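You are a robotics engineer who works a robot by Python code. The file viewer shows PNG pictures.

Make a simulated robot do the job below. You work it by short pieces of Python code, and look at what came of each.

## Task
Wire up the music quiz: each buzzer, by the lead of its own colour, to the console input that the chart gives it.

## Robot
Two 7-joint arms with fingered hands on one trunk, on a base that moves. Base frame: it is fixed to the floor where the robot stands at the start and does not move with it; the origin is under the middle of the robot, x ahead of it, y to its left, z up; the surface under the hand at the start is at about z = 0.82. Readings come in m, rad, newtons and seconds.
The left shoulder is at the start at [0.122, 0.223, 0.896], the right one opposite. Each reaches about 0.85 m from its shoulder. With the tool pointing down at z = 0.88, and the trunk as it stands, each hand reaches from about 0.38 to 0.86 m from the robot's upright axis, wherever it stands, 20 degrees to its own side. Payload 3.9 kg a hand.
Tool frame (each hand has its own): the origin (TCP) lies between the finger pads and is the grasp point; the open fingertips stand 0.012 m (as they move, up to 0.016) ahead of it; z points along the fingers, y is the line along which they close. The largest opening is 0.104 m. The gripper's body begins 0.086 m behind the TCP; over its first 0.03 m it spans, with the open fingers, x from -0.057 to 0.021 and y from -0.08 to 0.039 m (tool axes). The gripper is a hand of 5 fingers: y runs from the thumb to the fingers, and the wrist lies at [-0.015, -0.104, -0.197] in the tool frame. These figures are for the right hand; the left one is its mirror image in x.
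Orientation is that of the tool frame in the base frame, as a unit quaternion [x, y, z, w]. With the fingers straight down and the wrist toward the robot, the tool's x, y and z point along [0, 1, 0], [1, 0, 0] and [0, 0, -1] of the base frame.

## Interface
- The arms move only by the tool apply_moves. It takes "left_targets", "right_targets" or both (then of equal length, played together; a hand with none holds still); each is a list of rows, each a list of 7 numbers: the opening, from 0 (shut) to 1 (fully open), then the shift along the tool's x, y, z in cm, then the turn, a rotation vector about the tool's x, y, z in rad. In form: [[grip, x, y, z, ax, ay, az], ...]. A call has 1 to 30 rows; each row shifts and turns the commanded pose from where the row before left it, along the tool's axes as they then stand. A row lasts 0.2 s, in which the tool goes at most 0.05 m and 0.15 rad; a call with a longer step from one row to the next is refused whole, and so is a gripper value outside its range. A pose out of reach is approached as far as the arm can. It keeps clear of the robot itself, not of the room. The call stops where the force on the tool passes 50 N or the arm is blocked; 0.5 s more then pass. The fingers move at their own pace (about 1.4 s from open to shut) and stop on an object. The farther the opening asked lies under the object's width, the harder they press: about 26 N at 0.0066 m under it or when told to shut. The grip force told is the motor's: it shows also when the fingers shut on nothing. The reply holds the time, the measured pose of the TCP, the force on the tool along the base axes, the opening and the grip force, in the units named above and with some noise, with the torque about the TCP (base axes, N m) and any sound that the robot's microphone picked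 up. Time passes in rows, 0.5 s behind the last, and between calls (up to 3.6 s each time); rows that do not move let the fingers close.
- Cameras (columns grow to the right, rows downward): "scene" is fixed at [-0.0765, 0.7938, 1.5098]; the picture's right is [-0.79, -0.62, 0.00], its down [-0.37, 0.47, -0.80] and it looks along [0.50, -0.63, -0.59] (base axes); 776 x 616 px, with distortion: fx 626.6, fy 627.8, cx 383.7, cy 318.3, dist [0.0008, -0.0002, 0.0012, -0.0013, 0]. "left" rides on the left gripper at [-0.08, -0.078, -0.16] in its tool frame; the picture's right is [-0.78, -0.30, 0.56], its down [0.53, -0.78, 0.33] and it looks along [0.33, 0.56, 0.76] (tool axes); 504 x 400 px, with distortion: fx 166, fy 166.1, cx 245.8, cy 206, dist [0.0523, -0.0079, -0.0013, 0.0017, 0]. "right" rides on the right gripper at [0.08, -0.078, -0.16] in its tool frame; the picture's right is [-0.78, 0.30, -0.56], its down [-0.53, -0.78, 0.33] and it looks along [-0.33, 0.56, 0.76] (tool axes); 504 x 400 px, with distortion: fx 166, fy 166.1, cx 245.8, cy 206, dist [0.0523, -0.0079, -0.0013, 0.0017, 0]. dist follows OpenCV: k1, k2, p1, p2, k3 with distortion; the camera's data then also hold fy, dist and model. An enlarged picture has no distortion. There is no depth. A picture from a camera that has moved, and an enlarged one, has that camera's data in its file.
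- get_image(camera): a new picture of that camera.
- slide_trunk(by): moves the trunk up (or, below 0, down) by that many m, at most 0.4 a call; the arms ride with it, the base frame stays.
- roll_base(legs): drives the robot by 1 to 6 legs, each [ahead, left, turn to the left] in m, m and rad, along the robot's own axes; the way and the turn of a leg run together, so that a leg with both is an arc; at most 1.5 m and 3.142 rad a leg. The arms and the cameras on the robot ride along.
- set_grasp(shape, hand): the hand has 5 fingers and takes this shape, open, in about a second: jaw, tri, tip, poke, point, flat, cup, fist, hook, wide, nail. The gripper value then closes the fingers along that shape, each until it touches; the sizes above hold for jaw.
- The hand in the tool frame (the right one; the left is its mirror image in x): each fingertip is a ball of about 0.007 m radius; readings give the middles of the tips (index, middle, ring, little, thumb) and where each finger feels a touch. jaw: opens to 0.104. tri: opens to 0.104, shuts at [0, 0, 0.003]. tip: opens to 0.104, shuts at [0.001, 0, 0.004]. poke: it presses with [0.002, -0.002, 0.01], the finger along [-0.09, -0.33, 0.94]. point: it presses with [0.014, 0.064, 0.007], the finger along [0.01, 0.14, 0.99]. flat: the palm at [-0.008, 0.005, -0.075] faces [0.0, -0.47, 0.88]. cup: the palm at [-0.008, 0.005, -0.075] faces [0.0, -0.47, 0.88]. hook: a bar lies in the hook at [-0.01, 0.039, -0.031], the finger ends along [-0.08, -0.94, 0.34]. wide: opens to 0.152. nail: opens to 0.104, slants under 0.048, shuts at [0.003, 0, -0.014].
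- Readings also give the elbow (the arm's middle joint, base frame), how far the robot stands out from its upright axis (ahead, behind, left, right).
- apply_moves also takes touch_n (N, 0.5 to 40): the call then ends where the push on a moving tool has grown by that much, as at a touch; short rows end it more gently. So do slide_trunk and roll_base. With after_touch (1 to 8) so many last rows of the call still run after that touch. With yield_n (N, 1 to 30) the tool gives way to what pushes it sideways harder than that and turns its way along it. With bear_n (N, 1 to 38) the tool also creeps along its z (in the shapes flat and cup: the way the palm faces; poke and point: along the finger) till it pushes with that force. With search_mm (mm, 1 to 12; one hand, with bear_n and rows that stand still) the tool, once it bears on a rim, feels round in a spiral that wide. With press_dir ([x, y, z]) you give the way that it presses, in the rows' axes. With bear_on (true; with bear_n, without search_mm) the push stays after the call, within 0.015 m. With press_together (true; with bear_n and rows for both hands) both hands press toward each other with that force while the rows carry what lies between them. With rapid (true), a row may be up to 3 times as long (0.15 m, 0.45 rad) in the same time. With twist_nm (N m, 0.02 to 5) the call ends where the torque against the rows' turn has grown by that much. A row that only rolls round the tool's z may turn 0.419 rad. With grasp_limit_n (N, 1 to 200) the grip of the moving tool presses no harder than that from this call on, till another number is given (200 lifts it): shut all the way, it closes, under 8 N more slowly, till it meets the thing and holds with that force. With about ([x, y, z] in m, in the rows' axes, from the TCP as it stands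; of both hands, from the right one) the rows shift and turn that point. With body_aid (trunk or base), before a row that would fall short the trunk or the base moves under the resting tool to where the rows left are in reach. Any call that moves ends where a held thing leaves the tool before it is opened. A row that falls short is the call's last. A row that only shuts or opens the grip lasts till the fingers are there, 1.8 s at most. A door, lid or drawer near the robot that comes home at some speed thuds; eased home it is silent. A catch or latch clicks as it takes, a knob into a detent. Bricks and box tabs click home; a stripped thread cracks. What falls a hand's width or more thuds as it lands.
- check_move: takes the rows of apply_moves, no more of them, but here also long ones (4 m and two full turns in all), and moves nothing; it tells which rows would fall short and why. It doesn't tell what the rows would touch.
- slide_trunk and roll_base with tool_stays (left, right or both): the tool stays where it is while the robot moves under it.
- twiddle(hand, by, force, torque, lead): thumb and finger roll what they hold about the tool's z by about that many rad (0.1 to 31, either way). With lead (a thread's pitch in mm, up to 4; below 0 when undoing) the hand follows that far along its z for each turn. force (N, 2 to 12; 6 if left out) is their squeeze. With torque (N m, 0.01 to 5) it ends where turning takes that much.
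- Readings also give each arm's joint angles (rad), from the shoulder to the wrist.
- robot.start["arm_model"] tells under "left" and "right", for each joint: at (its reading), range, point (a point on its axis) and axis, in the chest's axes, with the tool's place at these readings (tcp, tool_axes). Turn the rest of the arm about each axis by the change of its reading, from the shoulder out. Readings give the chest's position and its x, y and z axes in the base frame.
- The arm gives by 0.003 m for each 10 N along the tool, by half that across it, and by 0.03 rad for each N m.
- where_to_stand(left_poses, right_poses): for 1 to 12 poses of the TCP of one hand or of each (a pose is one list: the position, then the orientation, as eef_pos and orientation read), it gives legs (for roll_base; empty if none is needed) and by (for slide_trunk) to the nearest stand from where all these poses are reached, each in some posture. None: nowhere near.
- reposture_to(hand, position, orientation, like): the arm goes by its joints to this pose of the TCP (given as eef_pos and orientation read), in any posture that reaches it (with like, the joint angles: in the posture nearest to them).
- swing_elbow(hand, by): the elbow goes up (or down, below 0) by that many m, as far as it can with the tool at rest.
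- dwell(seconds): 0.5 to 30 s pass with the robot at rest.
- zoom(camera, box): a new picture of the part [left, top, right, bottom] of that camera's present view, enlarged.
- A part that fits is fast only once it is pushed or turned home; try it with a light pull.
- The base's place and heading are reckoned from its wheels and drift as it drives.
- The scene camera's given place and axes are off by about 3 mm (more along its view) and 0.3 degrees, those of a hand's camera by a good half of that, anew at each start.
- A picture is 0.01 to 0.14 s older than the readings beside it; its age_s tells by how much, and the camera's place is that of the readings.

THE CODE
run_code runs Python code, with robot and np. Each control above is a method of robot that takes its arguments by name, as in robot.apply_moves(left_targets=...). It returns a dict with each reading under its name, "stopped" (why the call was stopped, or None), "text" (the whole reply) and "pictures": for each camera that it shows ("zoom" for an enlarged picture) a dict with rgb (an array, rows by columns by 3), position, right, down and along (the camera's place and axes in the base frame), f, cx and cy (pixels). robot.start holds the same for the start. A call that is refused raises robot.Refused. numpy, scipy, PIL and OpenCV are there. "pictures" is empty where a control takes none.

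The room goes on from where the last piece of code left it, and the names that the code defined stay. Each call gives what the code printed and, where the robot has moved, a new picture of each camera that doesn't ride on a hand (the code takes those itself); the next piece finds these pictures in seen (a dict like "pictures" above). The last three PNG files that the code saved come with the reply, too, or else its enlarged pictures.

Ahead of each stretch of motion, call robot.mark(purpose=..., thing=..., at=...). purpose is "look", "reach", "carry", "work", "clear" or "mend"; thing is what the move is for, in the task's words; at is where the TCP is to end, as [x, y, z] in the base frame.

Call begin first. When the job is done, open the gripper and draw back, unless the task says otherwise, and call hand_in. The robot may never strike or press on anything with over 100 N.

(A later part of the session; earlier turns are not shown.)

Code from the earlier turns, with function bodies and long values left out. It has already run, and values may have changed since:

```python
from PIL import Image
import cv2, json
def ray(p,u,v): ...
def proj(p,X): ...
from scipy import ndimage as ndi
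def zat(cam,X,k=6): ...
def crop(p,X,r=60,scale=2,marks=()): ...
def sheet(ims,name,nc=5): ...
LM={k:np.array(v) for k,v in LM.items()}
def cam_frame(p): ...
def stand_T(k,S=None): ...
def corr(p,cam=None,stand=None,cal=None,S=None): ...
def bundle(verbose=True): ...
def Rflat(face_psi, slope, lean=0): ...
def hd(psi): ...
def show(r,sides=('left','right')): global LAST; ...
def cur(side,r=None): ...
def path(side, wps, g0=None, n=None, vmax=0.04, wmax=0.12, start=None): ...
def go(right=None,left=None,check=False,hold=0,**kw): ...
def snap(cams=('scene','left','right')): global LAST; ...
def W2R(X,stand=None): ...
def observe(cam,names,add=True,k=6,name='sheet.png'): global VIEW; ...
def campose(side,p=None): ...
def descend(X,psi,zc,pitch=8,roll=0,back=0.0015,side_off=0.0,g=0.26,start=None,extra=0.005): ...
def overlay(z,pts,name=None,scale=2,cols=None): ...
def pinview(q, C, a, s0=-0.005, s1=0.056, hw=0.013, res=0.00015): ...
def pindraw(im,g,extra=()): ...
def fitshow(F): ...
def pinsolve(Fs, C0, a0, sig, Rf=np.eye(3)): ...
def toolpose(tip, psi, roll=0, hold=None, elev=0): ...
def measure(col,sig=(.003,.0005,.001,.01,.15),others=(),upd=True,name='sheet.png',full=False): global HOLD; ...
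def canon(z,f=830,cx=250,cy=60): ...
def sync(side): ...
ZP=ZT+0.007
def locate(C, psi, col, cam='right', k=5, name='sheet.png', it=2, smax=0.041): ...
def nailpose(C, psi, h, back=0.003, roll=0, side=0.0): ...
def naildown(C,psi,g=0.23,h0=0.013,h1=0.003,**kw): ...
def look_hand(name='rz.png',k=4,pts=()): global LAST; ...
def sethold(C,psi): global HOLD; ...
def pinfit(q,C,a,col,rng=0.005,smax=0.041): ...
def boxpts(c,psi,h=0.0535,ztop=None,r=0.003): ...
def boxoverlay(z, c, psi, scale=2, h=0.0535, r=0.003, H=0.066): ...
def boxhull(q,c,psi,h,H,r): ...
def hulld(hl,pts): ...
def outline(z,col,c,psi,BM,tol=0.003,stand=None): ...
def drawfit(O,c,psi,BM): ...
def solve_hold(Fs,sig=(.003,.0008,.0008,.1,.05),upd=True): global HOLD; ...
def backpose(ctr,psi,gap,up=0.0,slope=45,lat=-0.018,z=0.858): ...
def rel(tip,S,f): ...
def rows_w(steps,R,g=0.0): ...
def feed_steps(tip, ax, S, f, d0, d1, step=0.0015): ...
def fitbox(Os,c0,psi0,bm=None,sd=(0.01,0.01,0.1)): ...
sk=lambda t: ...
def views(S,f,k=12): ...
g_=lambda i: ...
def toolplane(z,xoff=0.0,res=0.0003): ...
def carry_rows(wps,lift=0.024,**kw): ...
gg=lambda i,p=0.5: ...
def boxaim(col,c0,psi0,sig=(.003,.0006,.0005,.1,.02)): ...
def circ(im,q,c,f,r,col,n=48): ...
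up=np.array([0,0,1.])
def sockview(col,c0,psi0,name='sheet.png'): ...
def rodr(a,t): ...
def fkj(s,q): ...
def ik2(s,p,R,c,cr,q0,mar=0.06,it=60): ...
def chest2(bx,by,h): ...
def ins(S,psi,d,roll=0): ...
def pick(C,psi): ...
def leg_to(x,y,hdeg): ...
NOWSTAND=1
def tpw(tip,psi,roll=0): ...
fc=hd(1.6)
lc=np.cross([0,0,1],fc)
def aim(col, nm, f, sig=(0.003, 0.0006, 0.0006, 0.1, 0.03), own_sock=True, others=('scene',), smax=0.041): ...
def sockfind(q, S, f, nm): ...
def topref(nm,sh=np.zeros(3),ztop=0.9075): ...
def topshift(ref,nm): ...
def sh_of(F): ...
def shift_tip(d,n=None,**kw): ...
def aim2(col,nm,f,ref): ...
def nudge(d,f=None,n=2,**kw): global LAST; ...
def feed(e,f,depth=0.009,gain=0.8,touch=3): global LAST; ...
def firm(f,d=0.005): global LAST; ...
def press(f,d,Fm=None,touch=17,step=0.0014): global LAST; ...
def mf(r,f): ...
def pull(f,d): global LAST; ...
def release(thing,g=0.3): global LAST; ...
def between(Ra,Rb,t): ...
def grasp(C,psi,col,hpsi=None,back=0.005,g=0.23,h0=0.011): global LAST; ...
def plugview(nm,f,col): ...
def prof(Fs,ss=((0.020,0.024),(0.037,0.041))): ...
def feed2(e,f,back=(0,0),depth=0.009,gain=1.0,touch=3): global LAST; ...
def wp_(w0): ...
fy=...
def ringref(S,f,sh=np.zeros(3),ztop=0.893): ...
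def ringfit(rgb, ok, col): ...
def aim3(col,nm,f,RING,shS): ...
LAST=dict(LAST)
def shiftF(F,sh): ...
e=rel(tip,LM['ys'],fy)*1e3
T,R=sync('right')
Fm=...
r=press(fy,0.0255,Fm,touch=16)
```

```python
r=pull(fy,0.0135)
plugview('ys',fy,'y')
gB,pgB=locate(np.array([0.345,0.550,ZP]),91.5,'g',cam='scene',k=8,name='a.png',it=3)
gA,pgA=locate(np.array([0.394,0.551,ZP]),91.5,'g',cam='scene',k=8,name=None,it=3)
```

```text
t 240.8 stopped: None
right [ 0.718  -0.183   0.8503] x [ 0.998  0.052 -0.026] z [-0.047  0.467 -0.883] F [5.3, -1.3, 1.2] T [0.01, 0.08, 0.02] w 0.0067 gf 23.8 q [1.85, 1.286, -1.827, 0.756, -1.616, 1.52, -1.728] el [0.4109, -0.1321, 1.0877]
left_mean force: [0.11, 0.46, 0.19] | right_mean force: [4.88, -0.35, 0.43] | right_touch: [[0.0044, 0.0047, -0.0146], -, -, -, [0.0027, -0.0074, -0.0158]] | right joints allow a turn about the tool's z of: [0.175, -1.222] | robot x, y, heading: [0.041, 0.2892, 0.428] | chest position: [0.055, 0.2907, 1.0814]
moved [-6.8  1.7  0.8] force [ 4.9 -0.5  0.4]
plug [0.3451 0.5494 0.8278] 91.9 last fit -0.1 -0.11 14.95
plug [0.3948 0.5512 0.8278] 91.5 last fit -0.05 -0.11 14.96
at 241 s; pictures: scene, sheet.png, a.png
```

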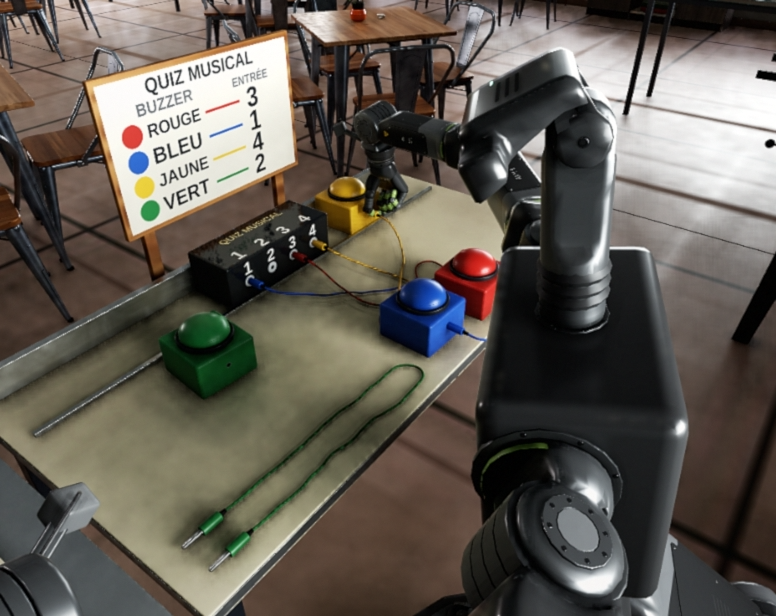

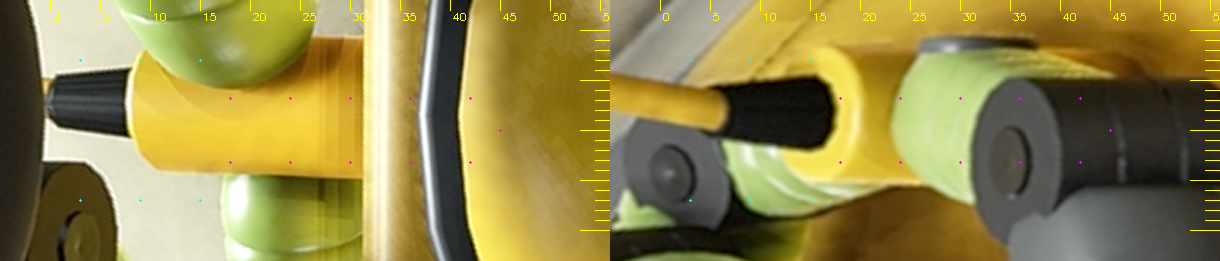

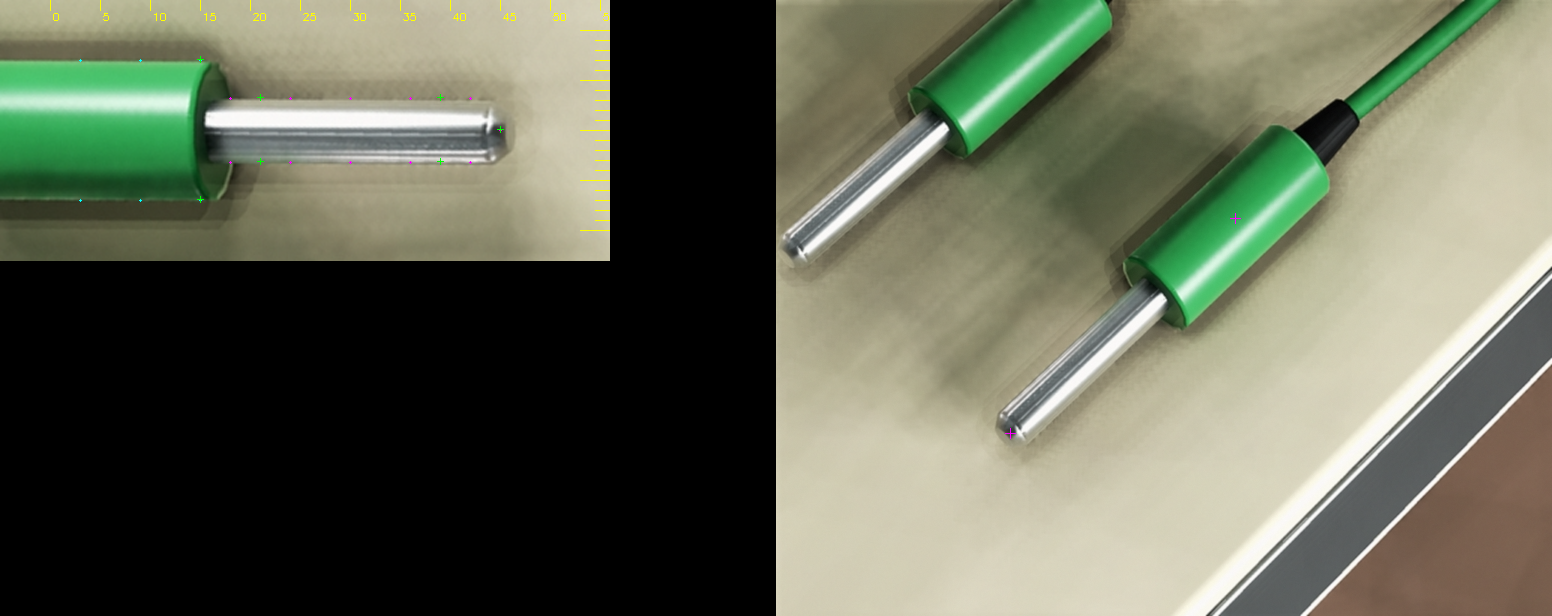

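```python
T0,R0=sync('right');w0=(T0-R0[:,2]*0.03-R0[:,0]*0.012,R0,0.3)
gB2=gB+[0.0025,-0.001,0]
pa,Ra=nailpose(gB2,pgB,0.055)
def wp_(w0): return [w0,(np.array([0.645,-0.15,0.945]),between(R0,Ra,0.12),0.27),(np.array([0.52,0.17,0.975]),between(R0,Ra,0.5),0.23),(np.array([0.39,0.44,0.945]),between(R0,Ra,0.88),0.23),(pa+[0.003,-0.018,0.028],between(R0,Ra,0.98),0.23),(pa,Ra,0.23)]
r=go(right=wp_(w0),check=True)
if 'every row is in reach' in r['text'] and len(path('right',wp_(w0)))<30:
    w0=release('yellow lead')
    robot.mark(purpose='reach',thing='green lead',at=[float(x) for x in nailpose(gB2,pgB,0.006)[0]])
    r=go(right=wp_(w0),hold=1)
    LAST=dict(LAST);sync('right');snap()
    C,psi=locate(gB2,pgB,'g',it=3)
    zz=zat('scene',np.array([0.66,0.11,0.85]),5);sheet([gg(zz['rgb'],0.7)],'a.png',1)
```

```text
29 rows: every row is in reach
right fingertips at the last pose, as now bent (base frame): [[0.35, 0.547, 0.876], [0.34, 0.534, 0.921], [0.339, 0.517, 0.927], [0.337, 0.505, 0.932], [0.328, 0.545, 0.877]]
t 243.2 stopped: None
left_mean force: [-0.07, -0.14, 0.35] | right_mean force: [0.92, -0.06, -0.11] | right joints allow a turn about the tool's z of: [0.175, -1.047] | robot x, y, heading: [0.0409, 0.2893, 0.428] | chest position: [0.0532, 0.2891, 1.0809]
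t 250.3 stopped: None
right [0.3432 0.5405 0.8639] x [-0.028  1.     0.003] z [-0.     0.003 -1.   ] F [0.4, 0.1, -0.7] T [-0.04, -0.02, 0.02] w 0.0242 gf 0.1 q [1.859, -0.159, -1.717, 1.817, -1.923, 1.826, -0.801] el [0.4427, 0.302, 1.1228]
right joints allow a turn about the tool's z of: [4.887, -1.745] | robot x, y, heading: [0.0409, 0.2892, 0.428] | chest position: [0.0525, 0.2939, 1.0807]
plug [0.3478 0.5495 0.8278] 91.9 last fit -0.1 -0.11 14.9
at 250 s; pictures: scene, sheet.png, a.png
```

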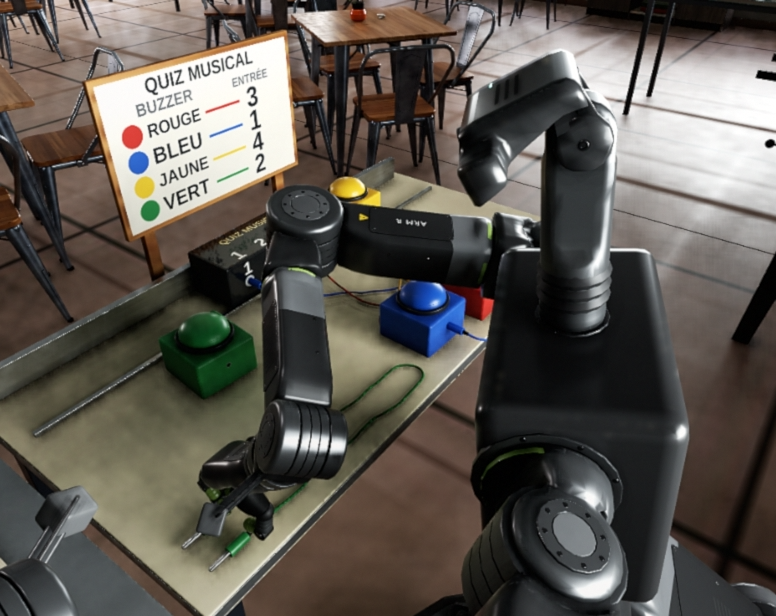

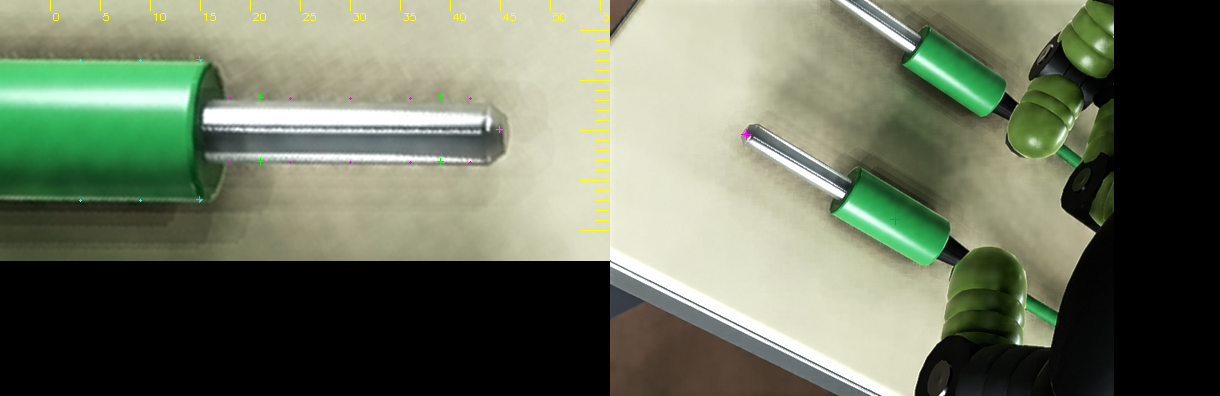

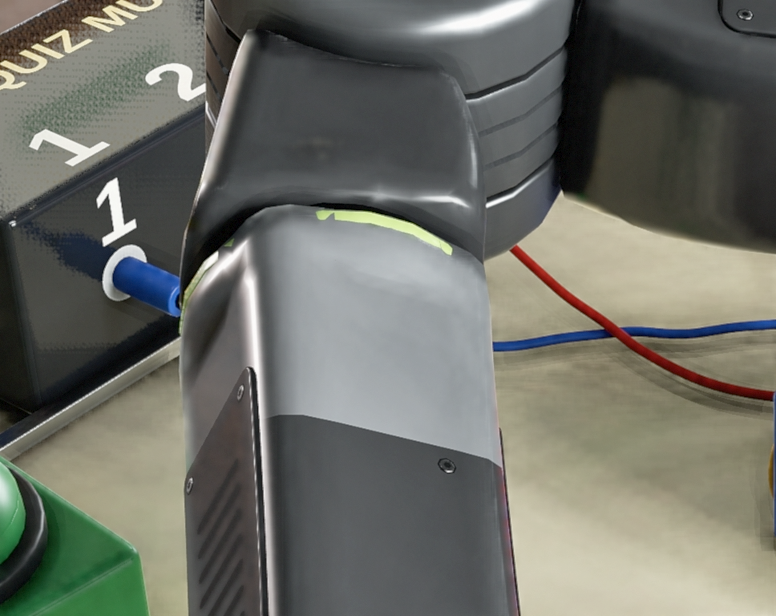

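```python
res=grasp(C,91.5,'g')
T,R=campose('right');Rw,tw=stand_T(NOWSTAND);Tw=Rw@T+tw
ZS=zat('scene',Tw+[0,0,0.04],5);ZR=zat('right',T+R@[0,0,-0.035],1.8);ZL=zat('left',T+R@[0,0,-0.035],4)
sheet([gg(ZS['rgb'],0.6),gg(ZR['rgb'],0.6),gg(ZL['rgb'],0.6)],'a.png',2)
```

```text
aim [0.3451 0.5425 0.8175]
t 254.5 stopped: stopped in row 14 (right hand): the force on the tool changed by as much as was asked; the commanded pose now lies on the row's line, as far along as the tool got
right [0.3461 0.5407 0.8132] x [-0.028  1.     0.003] z [-0.     0.003 -1.   ] F [0.2, 0.9, 1.7] T [0.0, -0.03, 0.04] w 0.0237 gf 0.1 q [1.625, -0.141, -1.716, 1.796, -2.154, 1.904, -0.848] el [0.4472, 0.2976, 1.0468]
right_touch: [[0.006, 0.0154, -0.0067], -, -, -, -] | right joints allow a turn about the tool's z of: [4.189, -1.745] | robot x, y, heading: [0.0409, 0.2893, 0.428] | chest position: [0.0516, 0.2942, 1.0812] | stopped in row 14 (right hand): the force on the tool changed by as much as was asked; the commanded pose now lies on the row's line, as far along as the tool got
t 256.8 stopped: None
right [0.3475 0.5412 0.8124] x [-0.028  1.     0.001] z [ 0.001  0.001 -1.   ] F [1.4, -0.4, 2.1] T [0.01, -0.02, 0.01] w 0.0101 gf 5.0 q [1.623, -0.141, -1.719, 1.794, -2.155, 1.902, -0.846] el [0.4472, 0.2976, 1.0468]
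left_mean force: [0.19, -0.29, 0.0] | right_mean force: [1.03, -1.06, 3.24] | right_touch: [[0.0046, 0.0088, -0.0129], -, -, -, [0.0025, -0.0083, -0.0148]] | right joints allow a turn about the tool's z of: [4.189, -1.745] | robot x, y, heading: [0.0409, 0.2892, 0.428] | chest position: [0.0516, 0.2939, 1.0812]
[0.3469 0.5404 0.8123] [0.0033, 0.0102, -0.0141] [0.0028, -0.0141, -0.015]
plug [0.348  0.5494 0.8278] 92.5 last fit 0.05 0.06 14.92
hold (array([ 0.0096, -0.0019, -0.0154]), array([ 0.9999, -0.0148,  0.0052])) tip [ 0.0546 -0.0026 -0.0152]
at 257 s; pictures: scene, sheet.png, a.png
```

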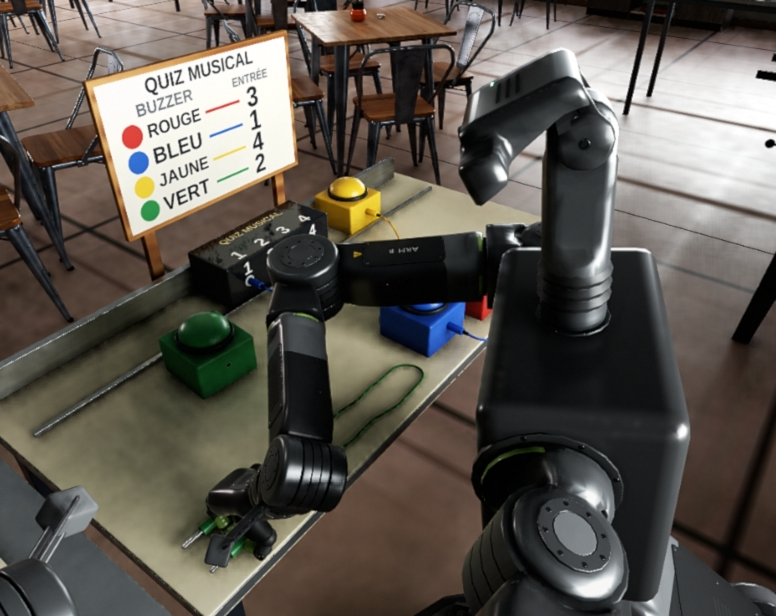

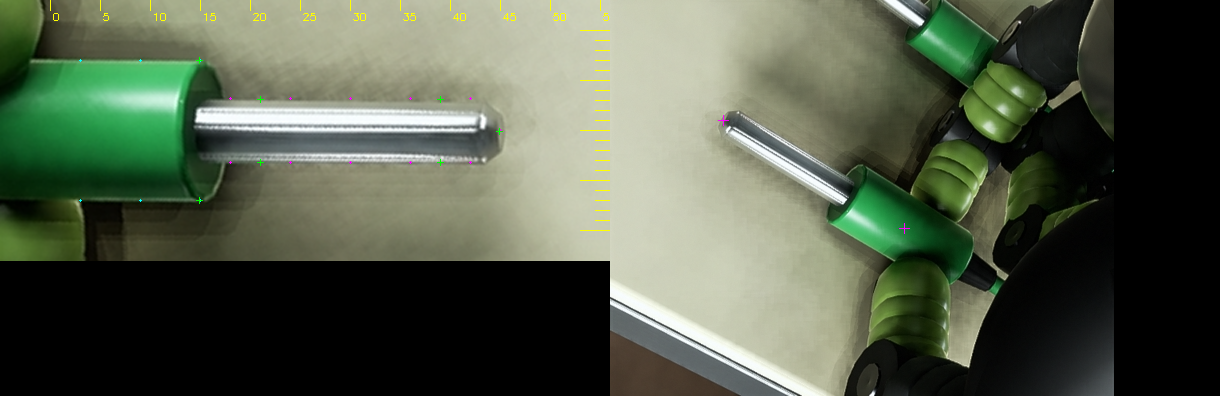

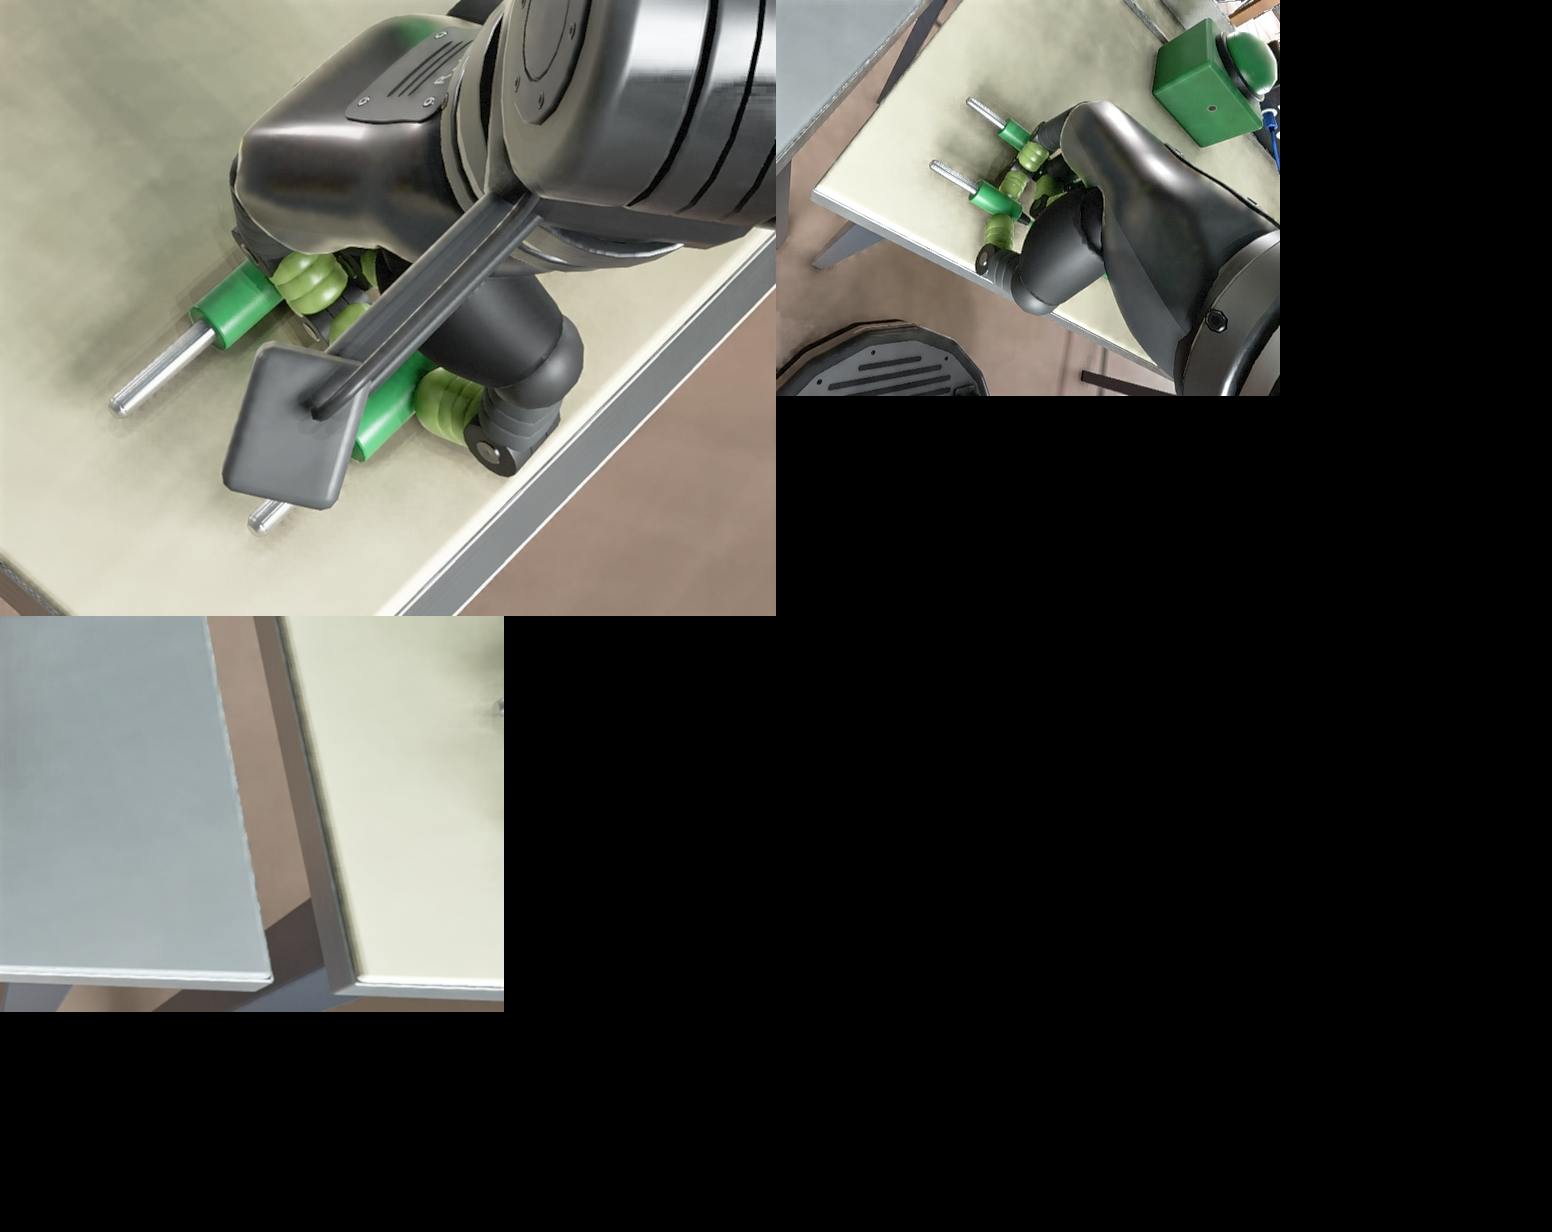

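```python
Z=zat('right',T+R@[0.01,0.0,-0.03],3.2);im=gg(Z['rgb'],0.5).copy();im=cv2.resize(im,None,fx=2.5,fy=2.5,interpolation=cv2.INTER_CUBIC)
q=corr(Z);Rt=Rw@R
for y in np.arange(-0.07,0.071,0.01):
    for z_ in np.arange(-0.07,0.0,0.01):
        u,v=proj(q,Tw+Rt@[0.011,y,z_]);cv2.circle(im,(int(u*2.5),int(v*2.5)),2,(255,0,255),-1)
        if abs(round(y*100))%2==0 and abs(round(z_*100))%2==0: cv2.putText(im,f'{y*1e3:.0f},{z_*1e3:.0f}',(int(u*2.5)+3,int(v*2.5)),0,0.45,(255,255,0),1)
Image.fromarray(im).save('a.png')
```

```text
at 257 s; pictures: a.png
```

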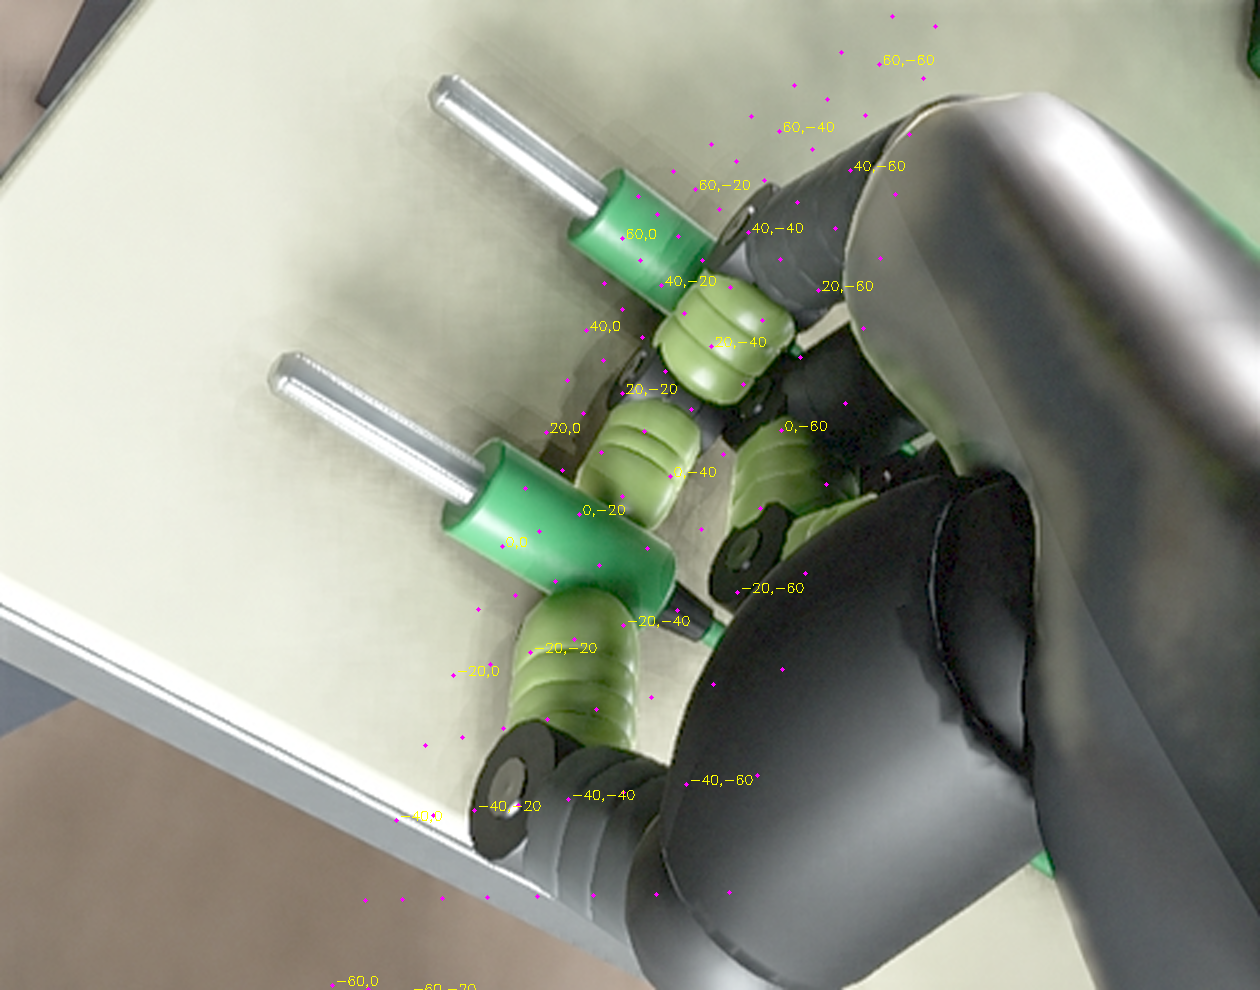

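```python
T0,R0=sync('right')
pe,Re=tpw(LM['c2']-fc*0.05+up*0.002,1.6,28);print(pe)
W=[(T0+[0,0,0.02],R0,0),(np.array([0.385,0.47,0.915]),between(R0,Re,0.15),0),(np.array([0.50,0.27,0.955]),between(R0,Re,0.6),0),(pe+[-0.022,0.012,0.04],between(R0,Re,0.97),0),(pe,Re,0)]
r=go(right=W,check=True,vmax=0.027,wmax=0.09)
if 'every row is in reach' in r['text'] and len(path('right',W,vmax=0.027,wmax=0.09))<30:
    robot.mark(purpose='carry',thing='green lead',at=[float(x) for x in pe+fc*0.045])
    r=go(right=W,vmax=0.027,wmax=0.09,hold=1,grasp_limit_n=6.5)
    LAST=dict(LAST);sync('right')
    Fs=aim('g','c2',fc);prof(Fs)
    T,R=campose('right');sheet([gg(zat('right',T+R@[0.02,0.01,-0.015],1.6)['rgb'],0.6),gg(zat('scene',LM['c2']-fc*0.07,6)['rgb'],0.6)],'a.png',2)
```

```text
[0.6318 0.1151 0.8488]
29 rows: every row is in reach
right fingertips at the last pose, as now bent (base frame): [[0.635, 0.099, 0.856], [0.622, 0.091, 0.901], [0.606, 0.09, 0.909], [0.594, 0.088, 0.913], [0.634, 0.12, 0.869]]
t 263.7 stopped: None
right [0.6301 0.1146 0.85  ] x [ 1.     0.012 -0.007] z [-0.012  0.464 -0.886] F [0.5, -0.2, -0.3] T [-0.03, -0.01, -0.03] w 0.0086 gf 6.2 q [1.981, 1.213, -1.937, 1.745, -1.587, 1.587, -0.641] el [0.4242, -0.1165, 1.1085]
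right_touch: [[0.0033, 0.0047, -0.0141], -, -, -, [0.0027, -0.0077, -0.0149]] | right joints allow a turn about the tool's z of: [4.014, -1.745] | robot x, y, heading: [0.0409, 0.2892, 0.428] | chest position: [0.052, 0.2895, 1.0838]
right socket not found
right t0 -0.55 k -0.29 sb 15.26 n [-0.   -1.   -0.01]
scene socket shift mm [0.8 0.8 0.1]
scene t0 -3.4 k 11.4 sb nan n [ 0.   -0.67  0.74]
at 264 s; pictures: scene, sheet.png, prof.png, a.png
```

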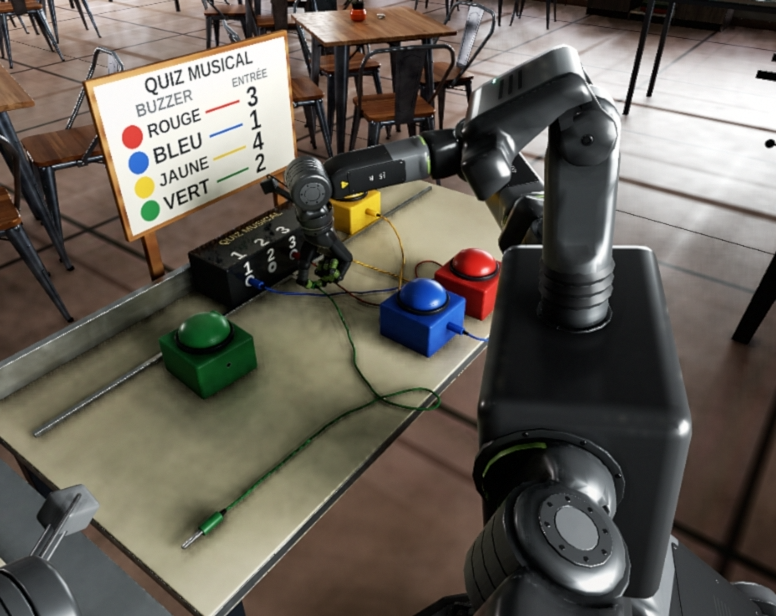

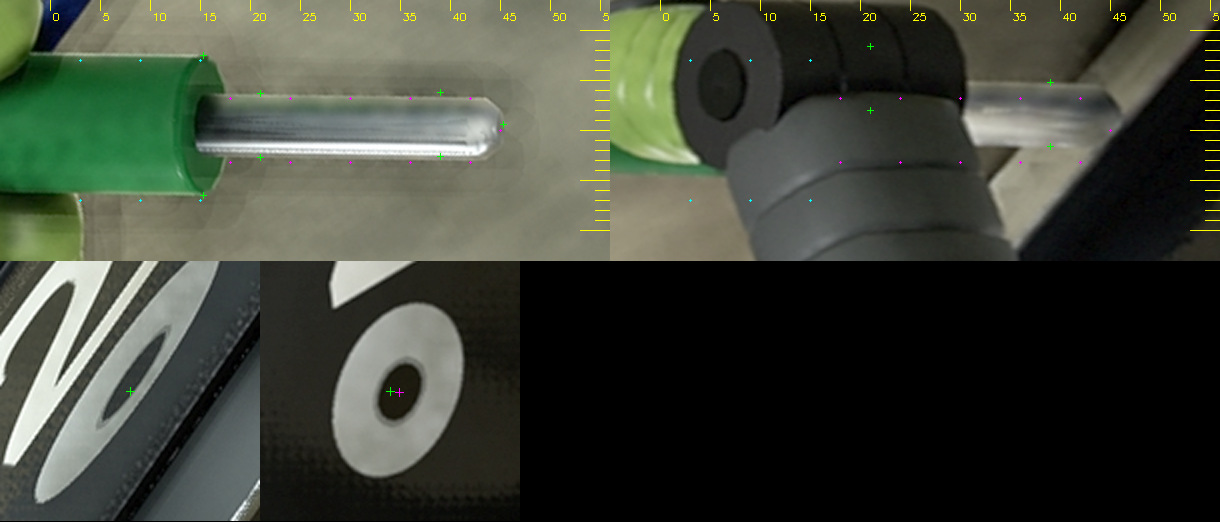

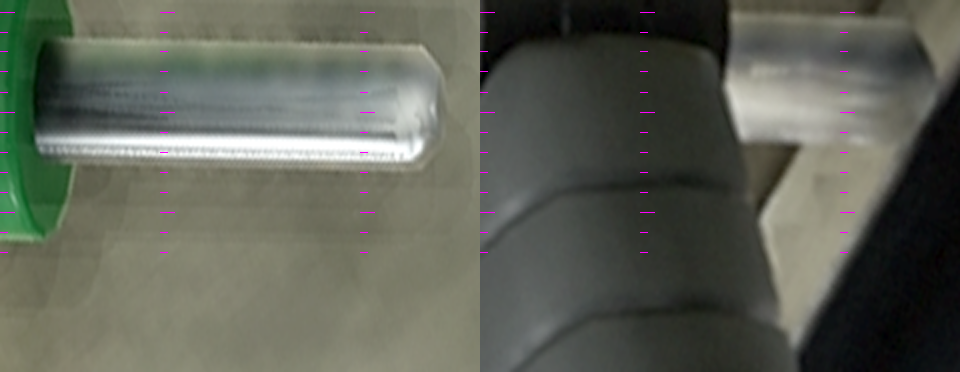

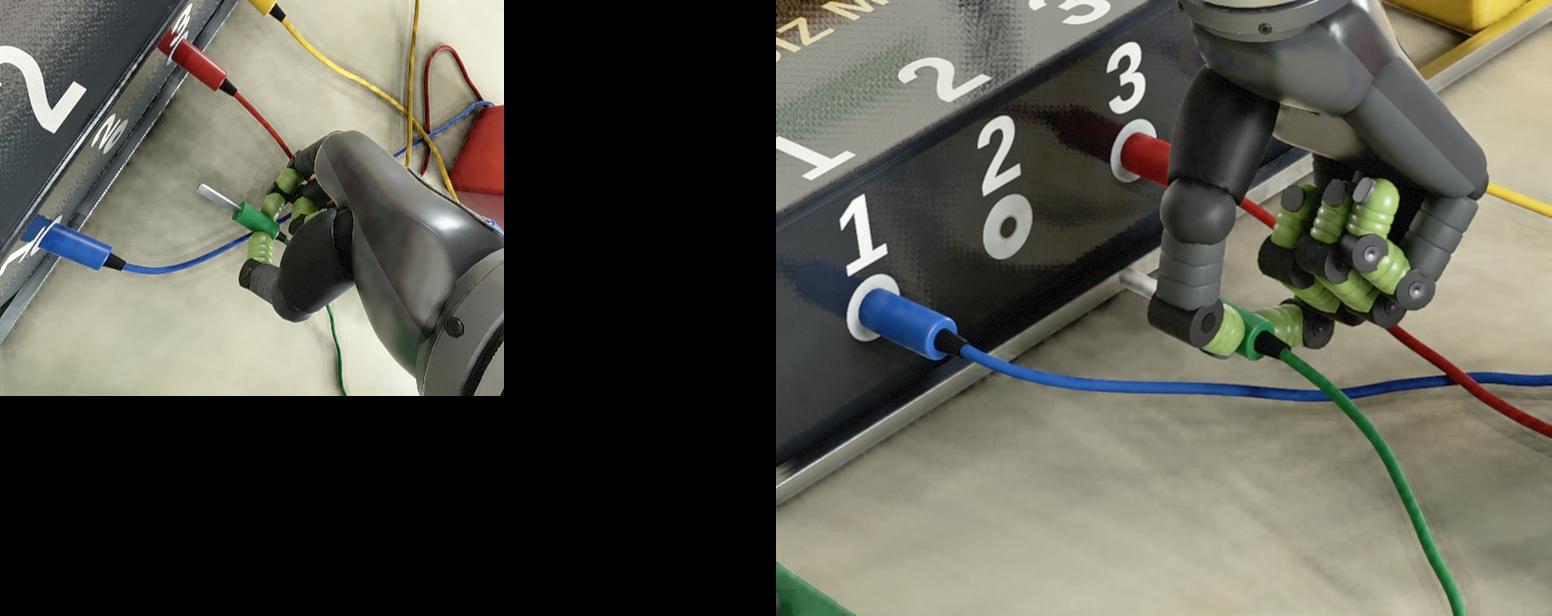

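```python
S=LM['c2'];zs=zat('right',W2R(S),6);qs=corr(zs);c=proj(qs,S)+np.array([2.5,-7.3]);o_,d_=ray(qs,*c);sh=(S-o_)-d_*((S-o_)@d_);print(rel(sh,np.zeros(3),fc)*1e3)
Image.fromarray(gg(crop(qs,S,65,4,[(proj(qs,S),(0,255,0)),(c,(255,0,255))]),0.8)).save('a.png')
Fs[0].update(t0=-0.00039,k=0.014);shiftF(Fs[0],sh);Fs[1].update(t0=-0.00165,k=0.008);shS=sh_of(Fs[1])
REF=topref('c2',sh)
tip,ax=solve_hold(Fs,sig=(.003,.003,.003,.05,.03))
print(rel(tip,S,fc)*1e3)
```

```text
[-0.2724  1.0901 -0.035 ]
hold [ 0.0093 -0.0032 -0.0139] [ 1.     -0.002   0.0009] tip(tool) [ 0.0543 -0.0033 -0.0138] tip(world) [0.6886 0.1109 0.8626] yaw,elev [ 0.8 -0.4]
[-51.3143   0.3878   1.3111]
at 264 s; pictures: a.png
```

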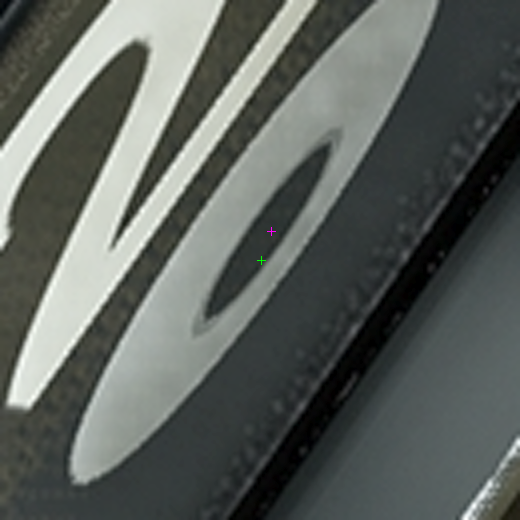

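```python
sync('right');p,Rn=tpw(S-fc*0.005,1.6,28)
r=go(right=[(p,Rn,0)],vmax=0.011,hold=1);LAST=dict(LAST);sync('right')
Fs=aim('g','c2',fc,own_sock=False);sh,im=topshift(REF,'c2');shiftF(Fs[0],sh);prof(Fs)
T,R=campose('right');sheet([gg(zat('right',T+R@[0.02,0.02,-0.015],2)['rgb'],0.6),gg(zat('scene',LM['c2']-fc*0.04,8)['rgb'],0.6)],'a.png',2)
```

```text
t 265.6 stopped: None
right [0.6772 0.1148 0.8461] x [1.    0.025 0.   ] z [-0.012  0.473 -0.881] F [-0.6, -0.1, 0.4] T [-0.02, -0.04, 0.02] w 0.0084 gf 6.0 q [1.936, 1.124, -1.918, 1.539, -1.574, 1.548, -0.764] el [0.4405, -0.092, 1.1089]
right_touch: [[0.0033, 0.0067, -0.014], -, -, -, [0.0025, -0.0086, -0.0147]] | right joints allow a turn about the tool's z of: [4.014, -1.745] | robot x, y, heading: [0.0409, 0.2893, 0.428] | chest position: [0.0521, 0.2896, 1.0838]
right t0 1.0 k -0.11 sb 15.12 n [-0.   -1.   -0.02]
scene socket not found
scene t0 -4.5 k -1.66 sb nan n [-0.   -0.68  0.73]
top shift mm [2.2 2.4 0. ] score 0.0
at 266 s; pictures: scene, sheet.png, prof.png, a.png
```

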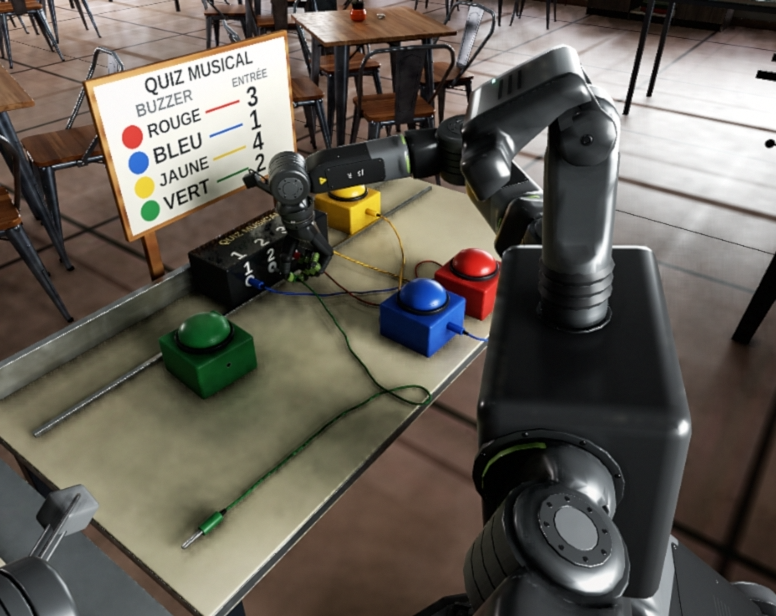

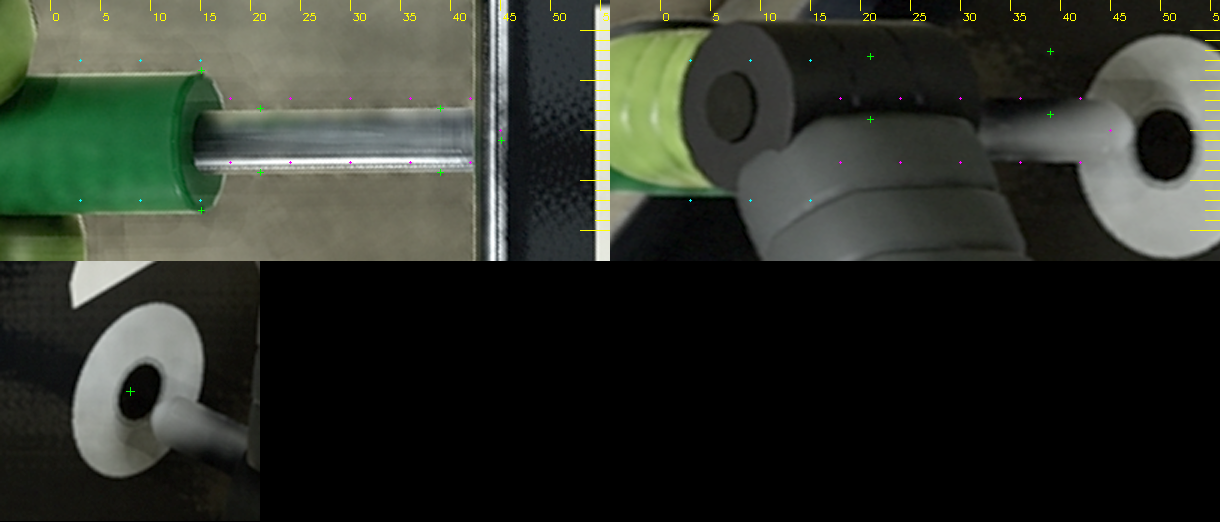

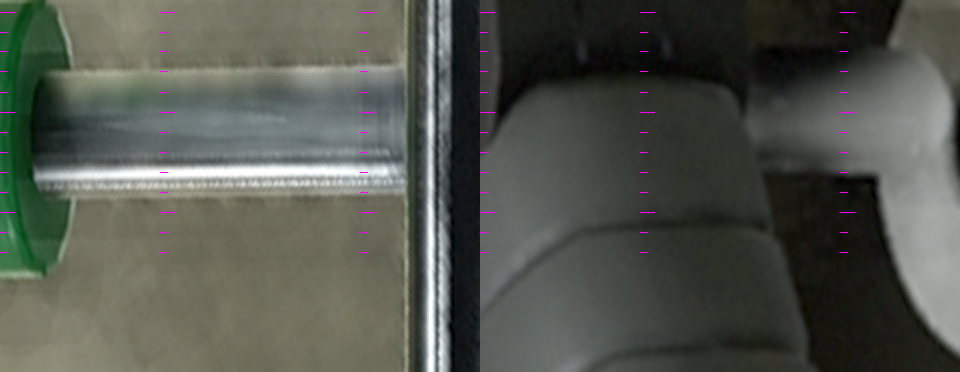

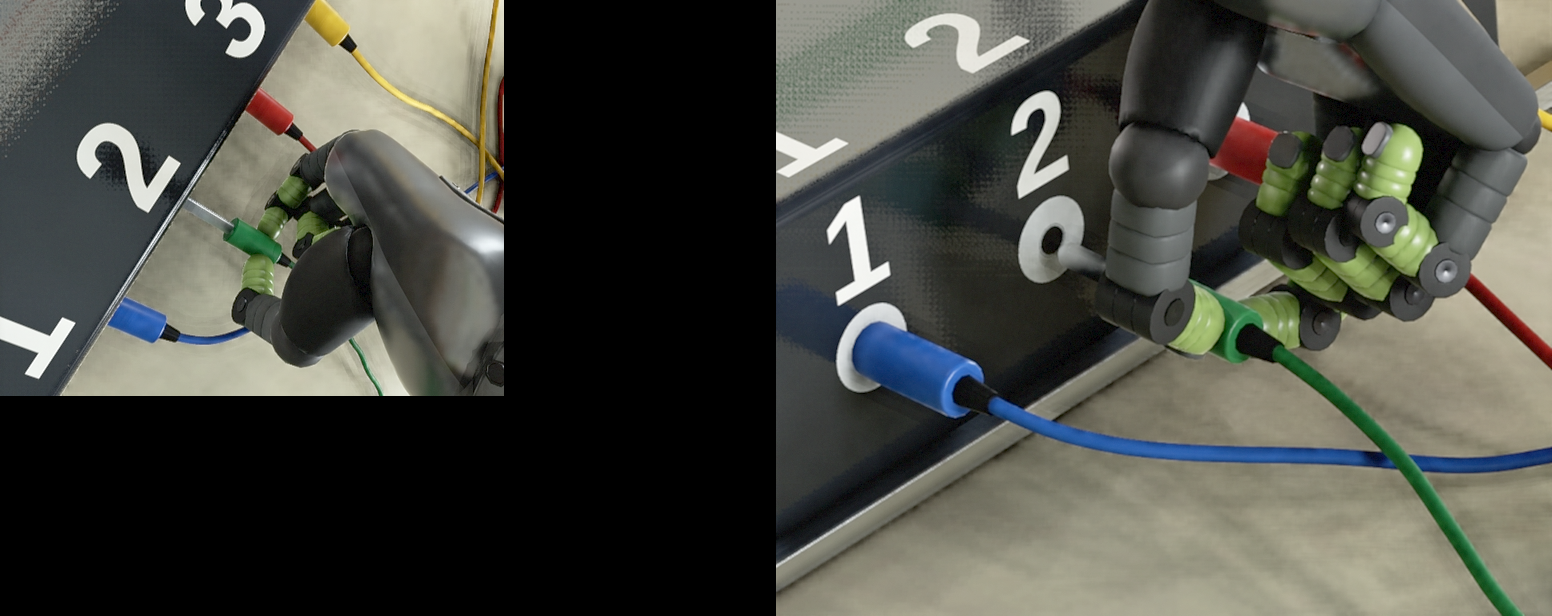

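```python
Fs[0].update(t0=0.00092,k=-0.009);Fs[1].update(t0=-0.00005,k=0.0);shiftF(Fs[1],shS)
tip,ax=solve_hold(Fs,sig=(.003,.003,.003,.05,.03),upd=False);e=rel(tip,S,fc)*1e3;print(e)
z=zat('right',W2R(S-fc*0.02),2.4);q=corr(z);res=0.00015
U,V=np.meshgrid(np.arange(-0.08,0.08,res),np.arange(-0.045,0.0,res));Wd=S+U[...,None]*lc+V[...,None]*fc
uv=proj(q,Wd.reshape(-1,3)).reshape(U.shape+(2,)).astype(np.float32);im=cv2.remap(q['rgb'],uv[...,0],uv[...,1],cv2.INTER_CUBIC);print(rel(q['position'],S,fc))
x=ndi.gaussian_filter(im.astype(float),(2,1,0));out={}
for nm,ch,v0,v1,u0 in (('r',0,-0.027,-0.018,-0.06),('b',2,-0.027,-0.018,0.06),('g',1,-0.044,-0.039,0.0)):
    g=(x[...,ch]-np.delete(x,ch,2).max(2))/(x.max(2)+15);row=g[(V[:,0]>v0)&(V[:,0]<v1)].mean(0);m=(row>0.5*np.percentile(row[abs(U[0]-u0)<0.005],70))&(abs(U[0]-u0)<0.013);uu=U[0][m];out[nm]=(uu.min(),uu.max());print(nm,np.array(out[nm])*1e3,np.mean(out[nm])*1e3)
Image.fromarray(gg(im,0.6)).save('a.png')
```

```text
hold [ 0.0118 -0.0045 -0.0136] [ 0.9999 -0.0135 -0.0019] tip(tool) [ 0.0568 -0.0051 -0.0137] tip(world) [0.7364 0.1134 0.8607] yaw,elev [1.9 0.6]
[-3.4033  1.5335 -0.6347]
[ 0.0198 -0.0036  0.1644]
r [-70.25 -56.15] -63.200000000000294
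b [50.95 65.2 ] 58.07499999999756
g [-8.    5.35] -1.3250000000013875
at 266 s; pictures: a.png
```

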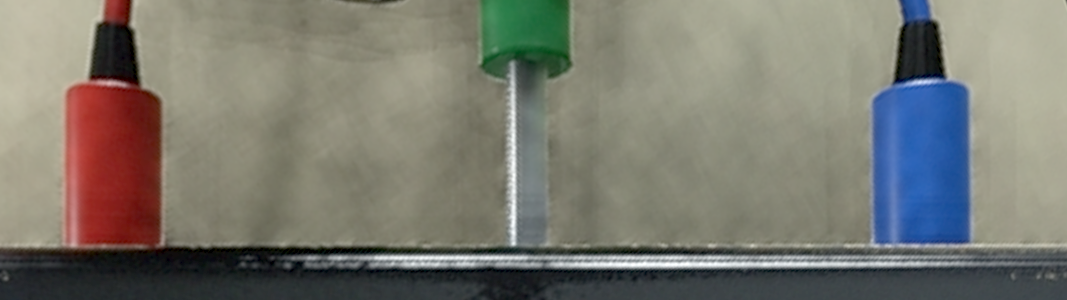

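```python
T,R=sync('right');robot.mark(purpose='work',thing='green lead',at=[float(x) for x in T+fc*0.035])
st=[(-lc*1.6+up*0.7+fc*0.5)*1e-3,fc*0]+[fc*0.001]*6+[fc*0.0015]*2
rows=rows_w(st,R)+[[0.0,0.09,0,0,-0.349/6*k,0,0] for k in (0.6,1.1,1.3,1.3,1.1,0.6)]
r=show(robot.apply_moves(right_targets=rows,touch_n=3,about=[0.009,-0.002,-0.014]),('right',));LAST=dict(LAST)
T1,R1=sync('right');h=np.array([0.009,-0.002,-0.014]);print('moved',rel(T1+R1@h,T+R@h,fc)*1e3)
sheet([gg(zat('right',T1+R1@[0.02,0.02,-0.015],2)['rgb'],0.6),gg(zat('scene',LM['c2']-fc*0.04,8)['rgb'],0.6)],'a.png',2)
```

```text
t 269.2 stopped: None
right [0.6923 0.1102 0.849 ] x [ 1.     0.024 -0.   ] z [-0.004  0.14  -0.99 ] F [-2.5, -0.6, -0.6] T [0.01, -0.03, -0.04] w 0.0083 gf 5.8 q [1.936, 0.916, -1.997, 1.435, -1.714, 1.745, -0.691] el [0.4775, -0.0352, 1.118]
right_touch: [[0.0033, 0.0063, -0.0136], -, -, -, [0.0016, -0.0084, -0.0151]] | right joints allow a turn about the tool's z of: [4.014, -2.094] | robot x, y, heading: [0.0408, 0.2892, 0.428] | chest position: [0.0521, 0.29, 1.0838]
moved [17.0799 -0.4105  1.3752]
at 269 s; pictures: scene, a.png
```

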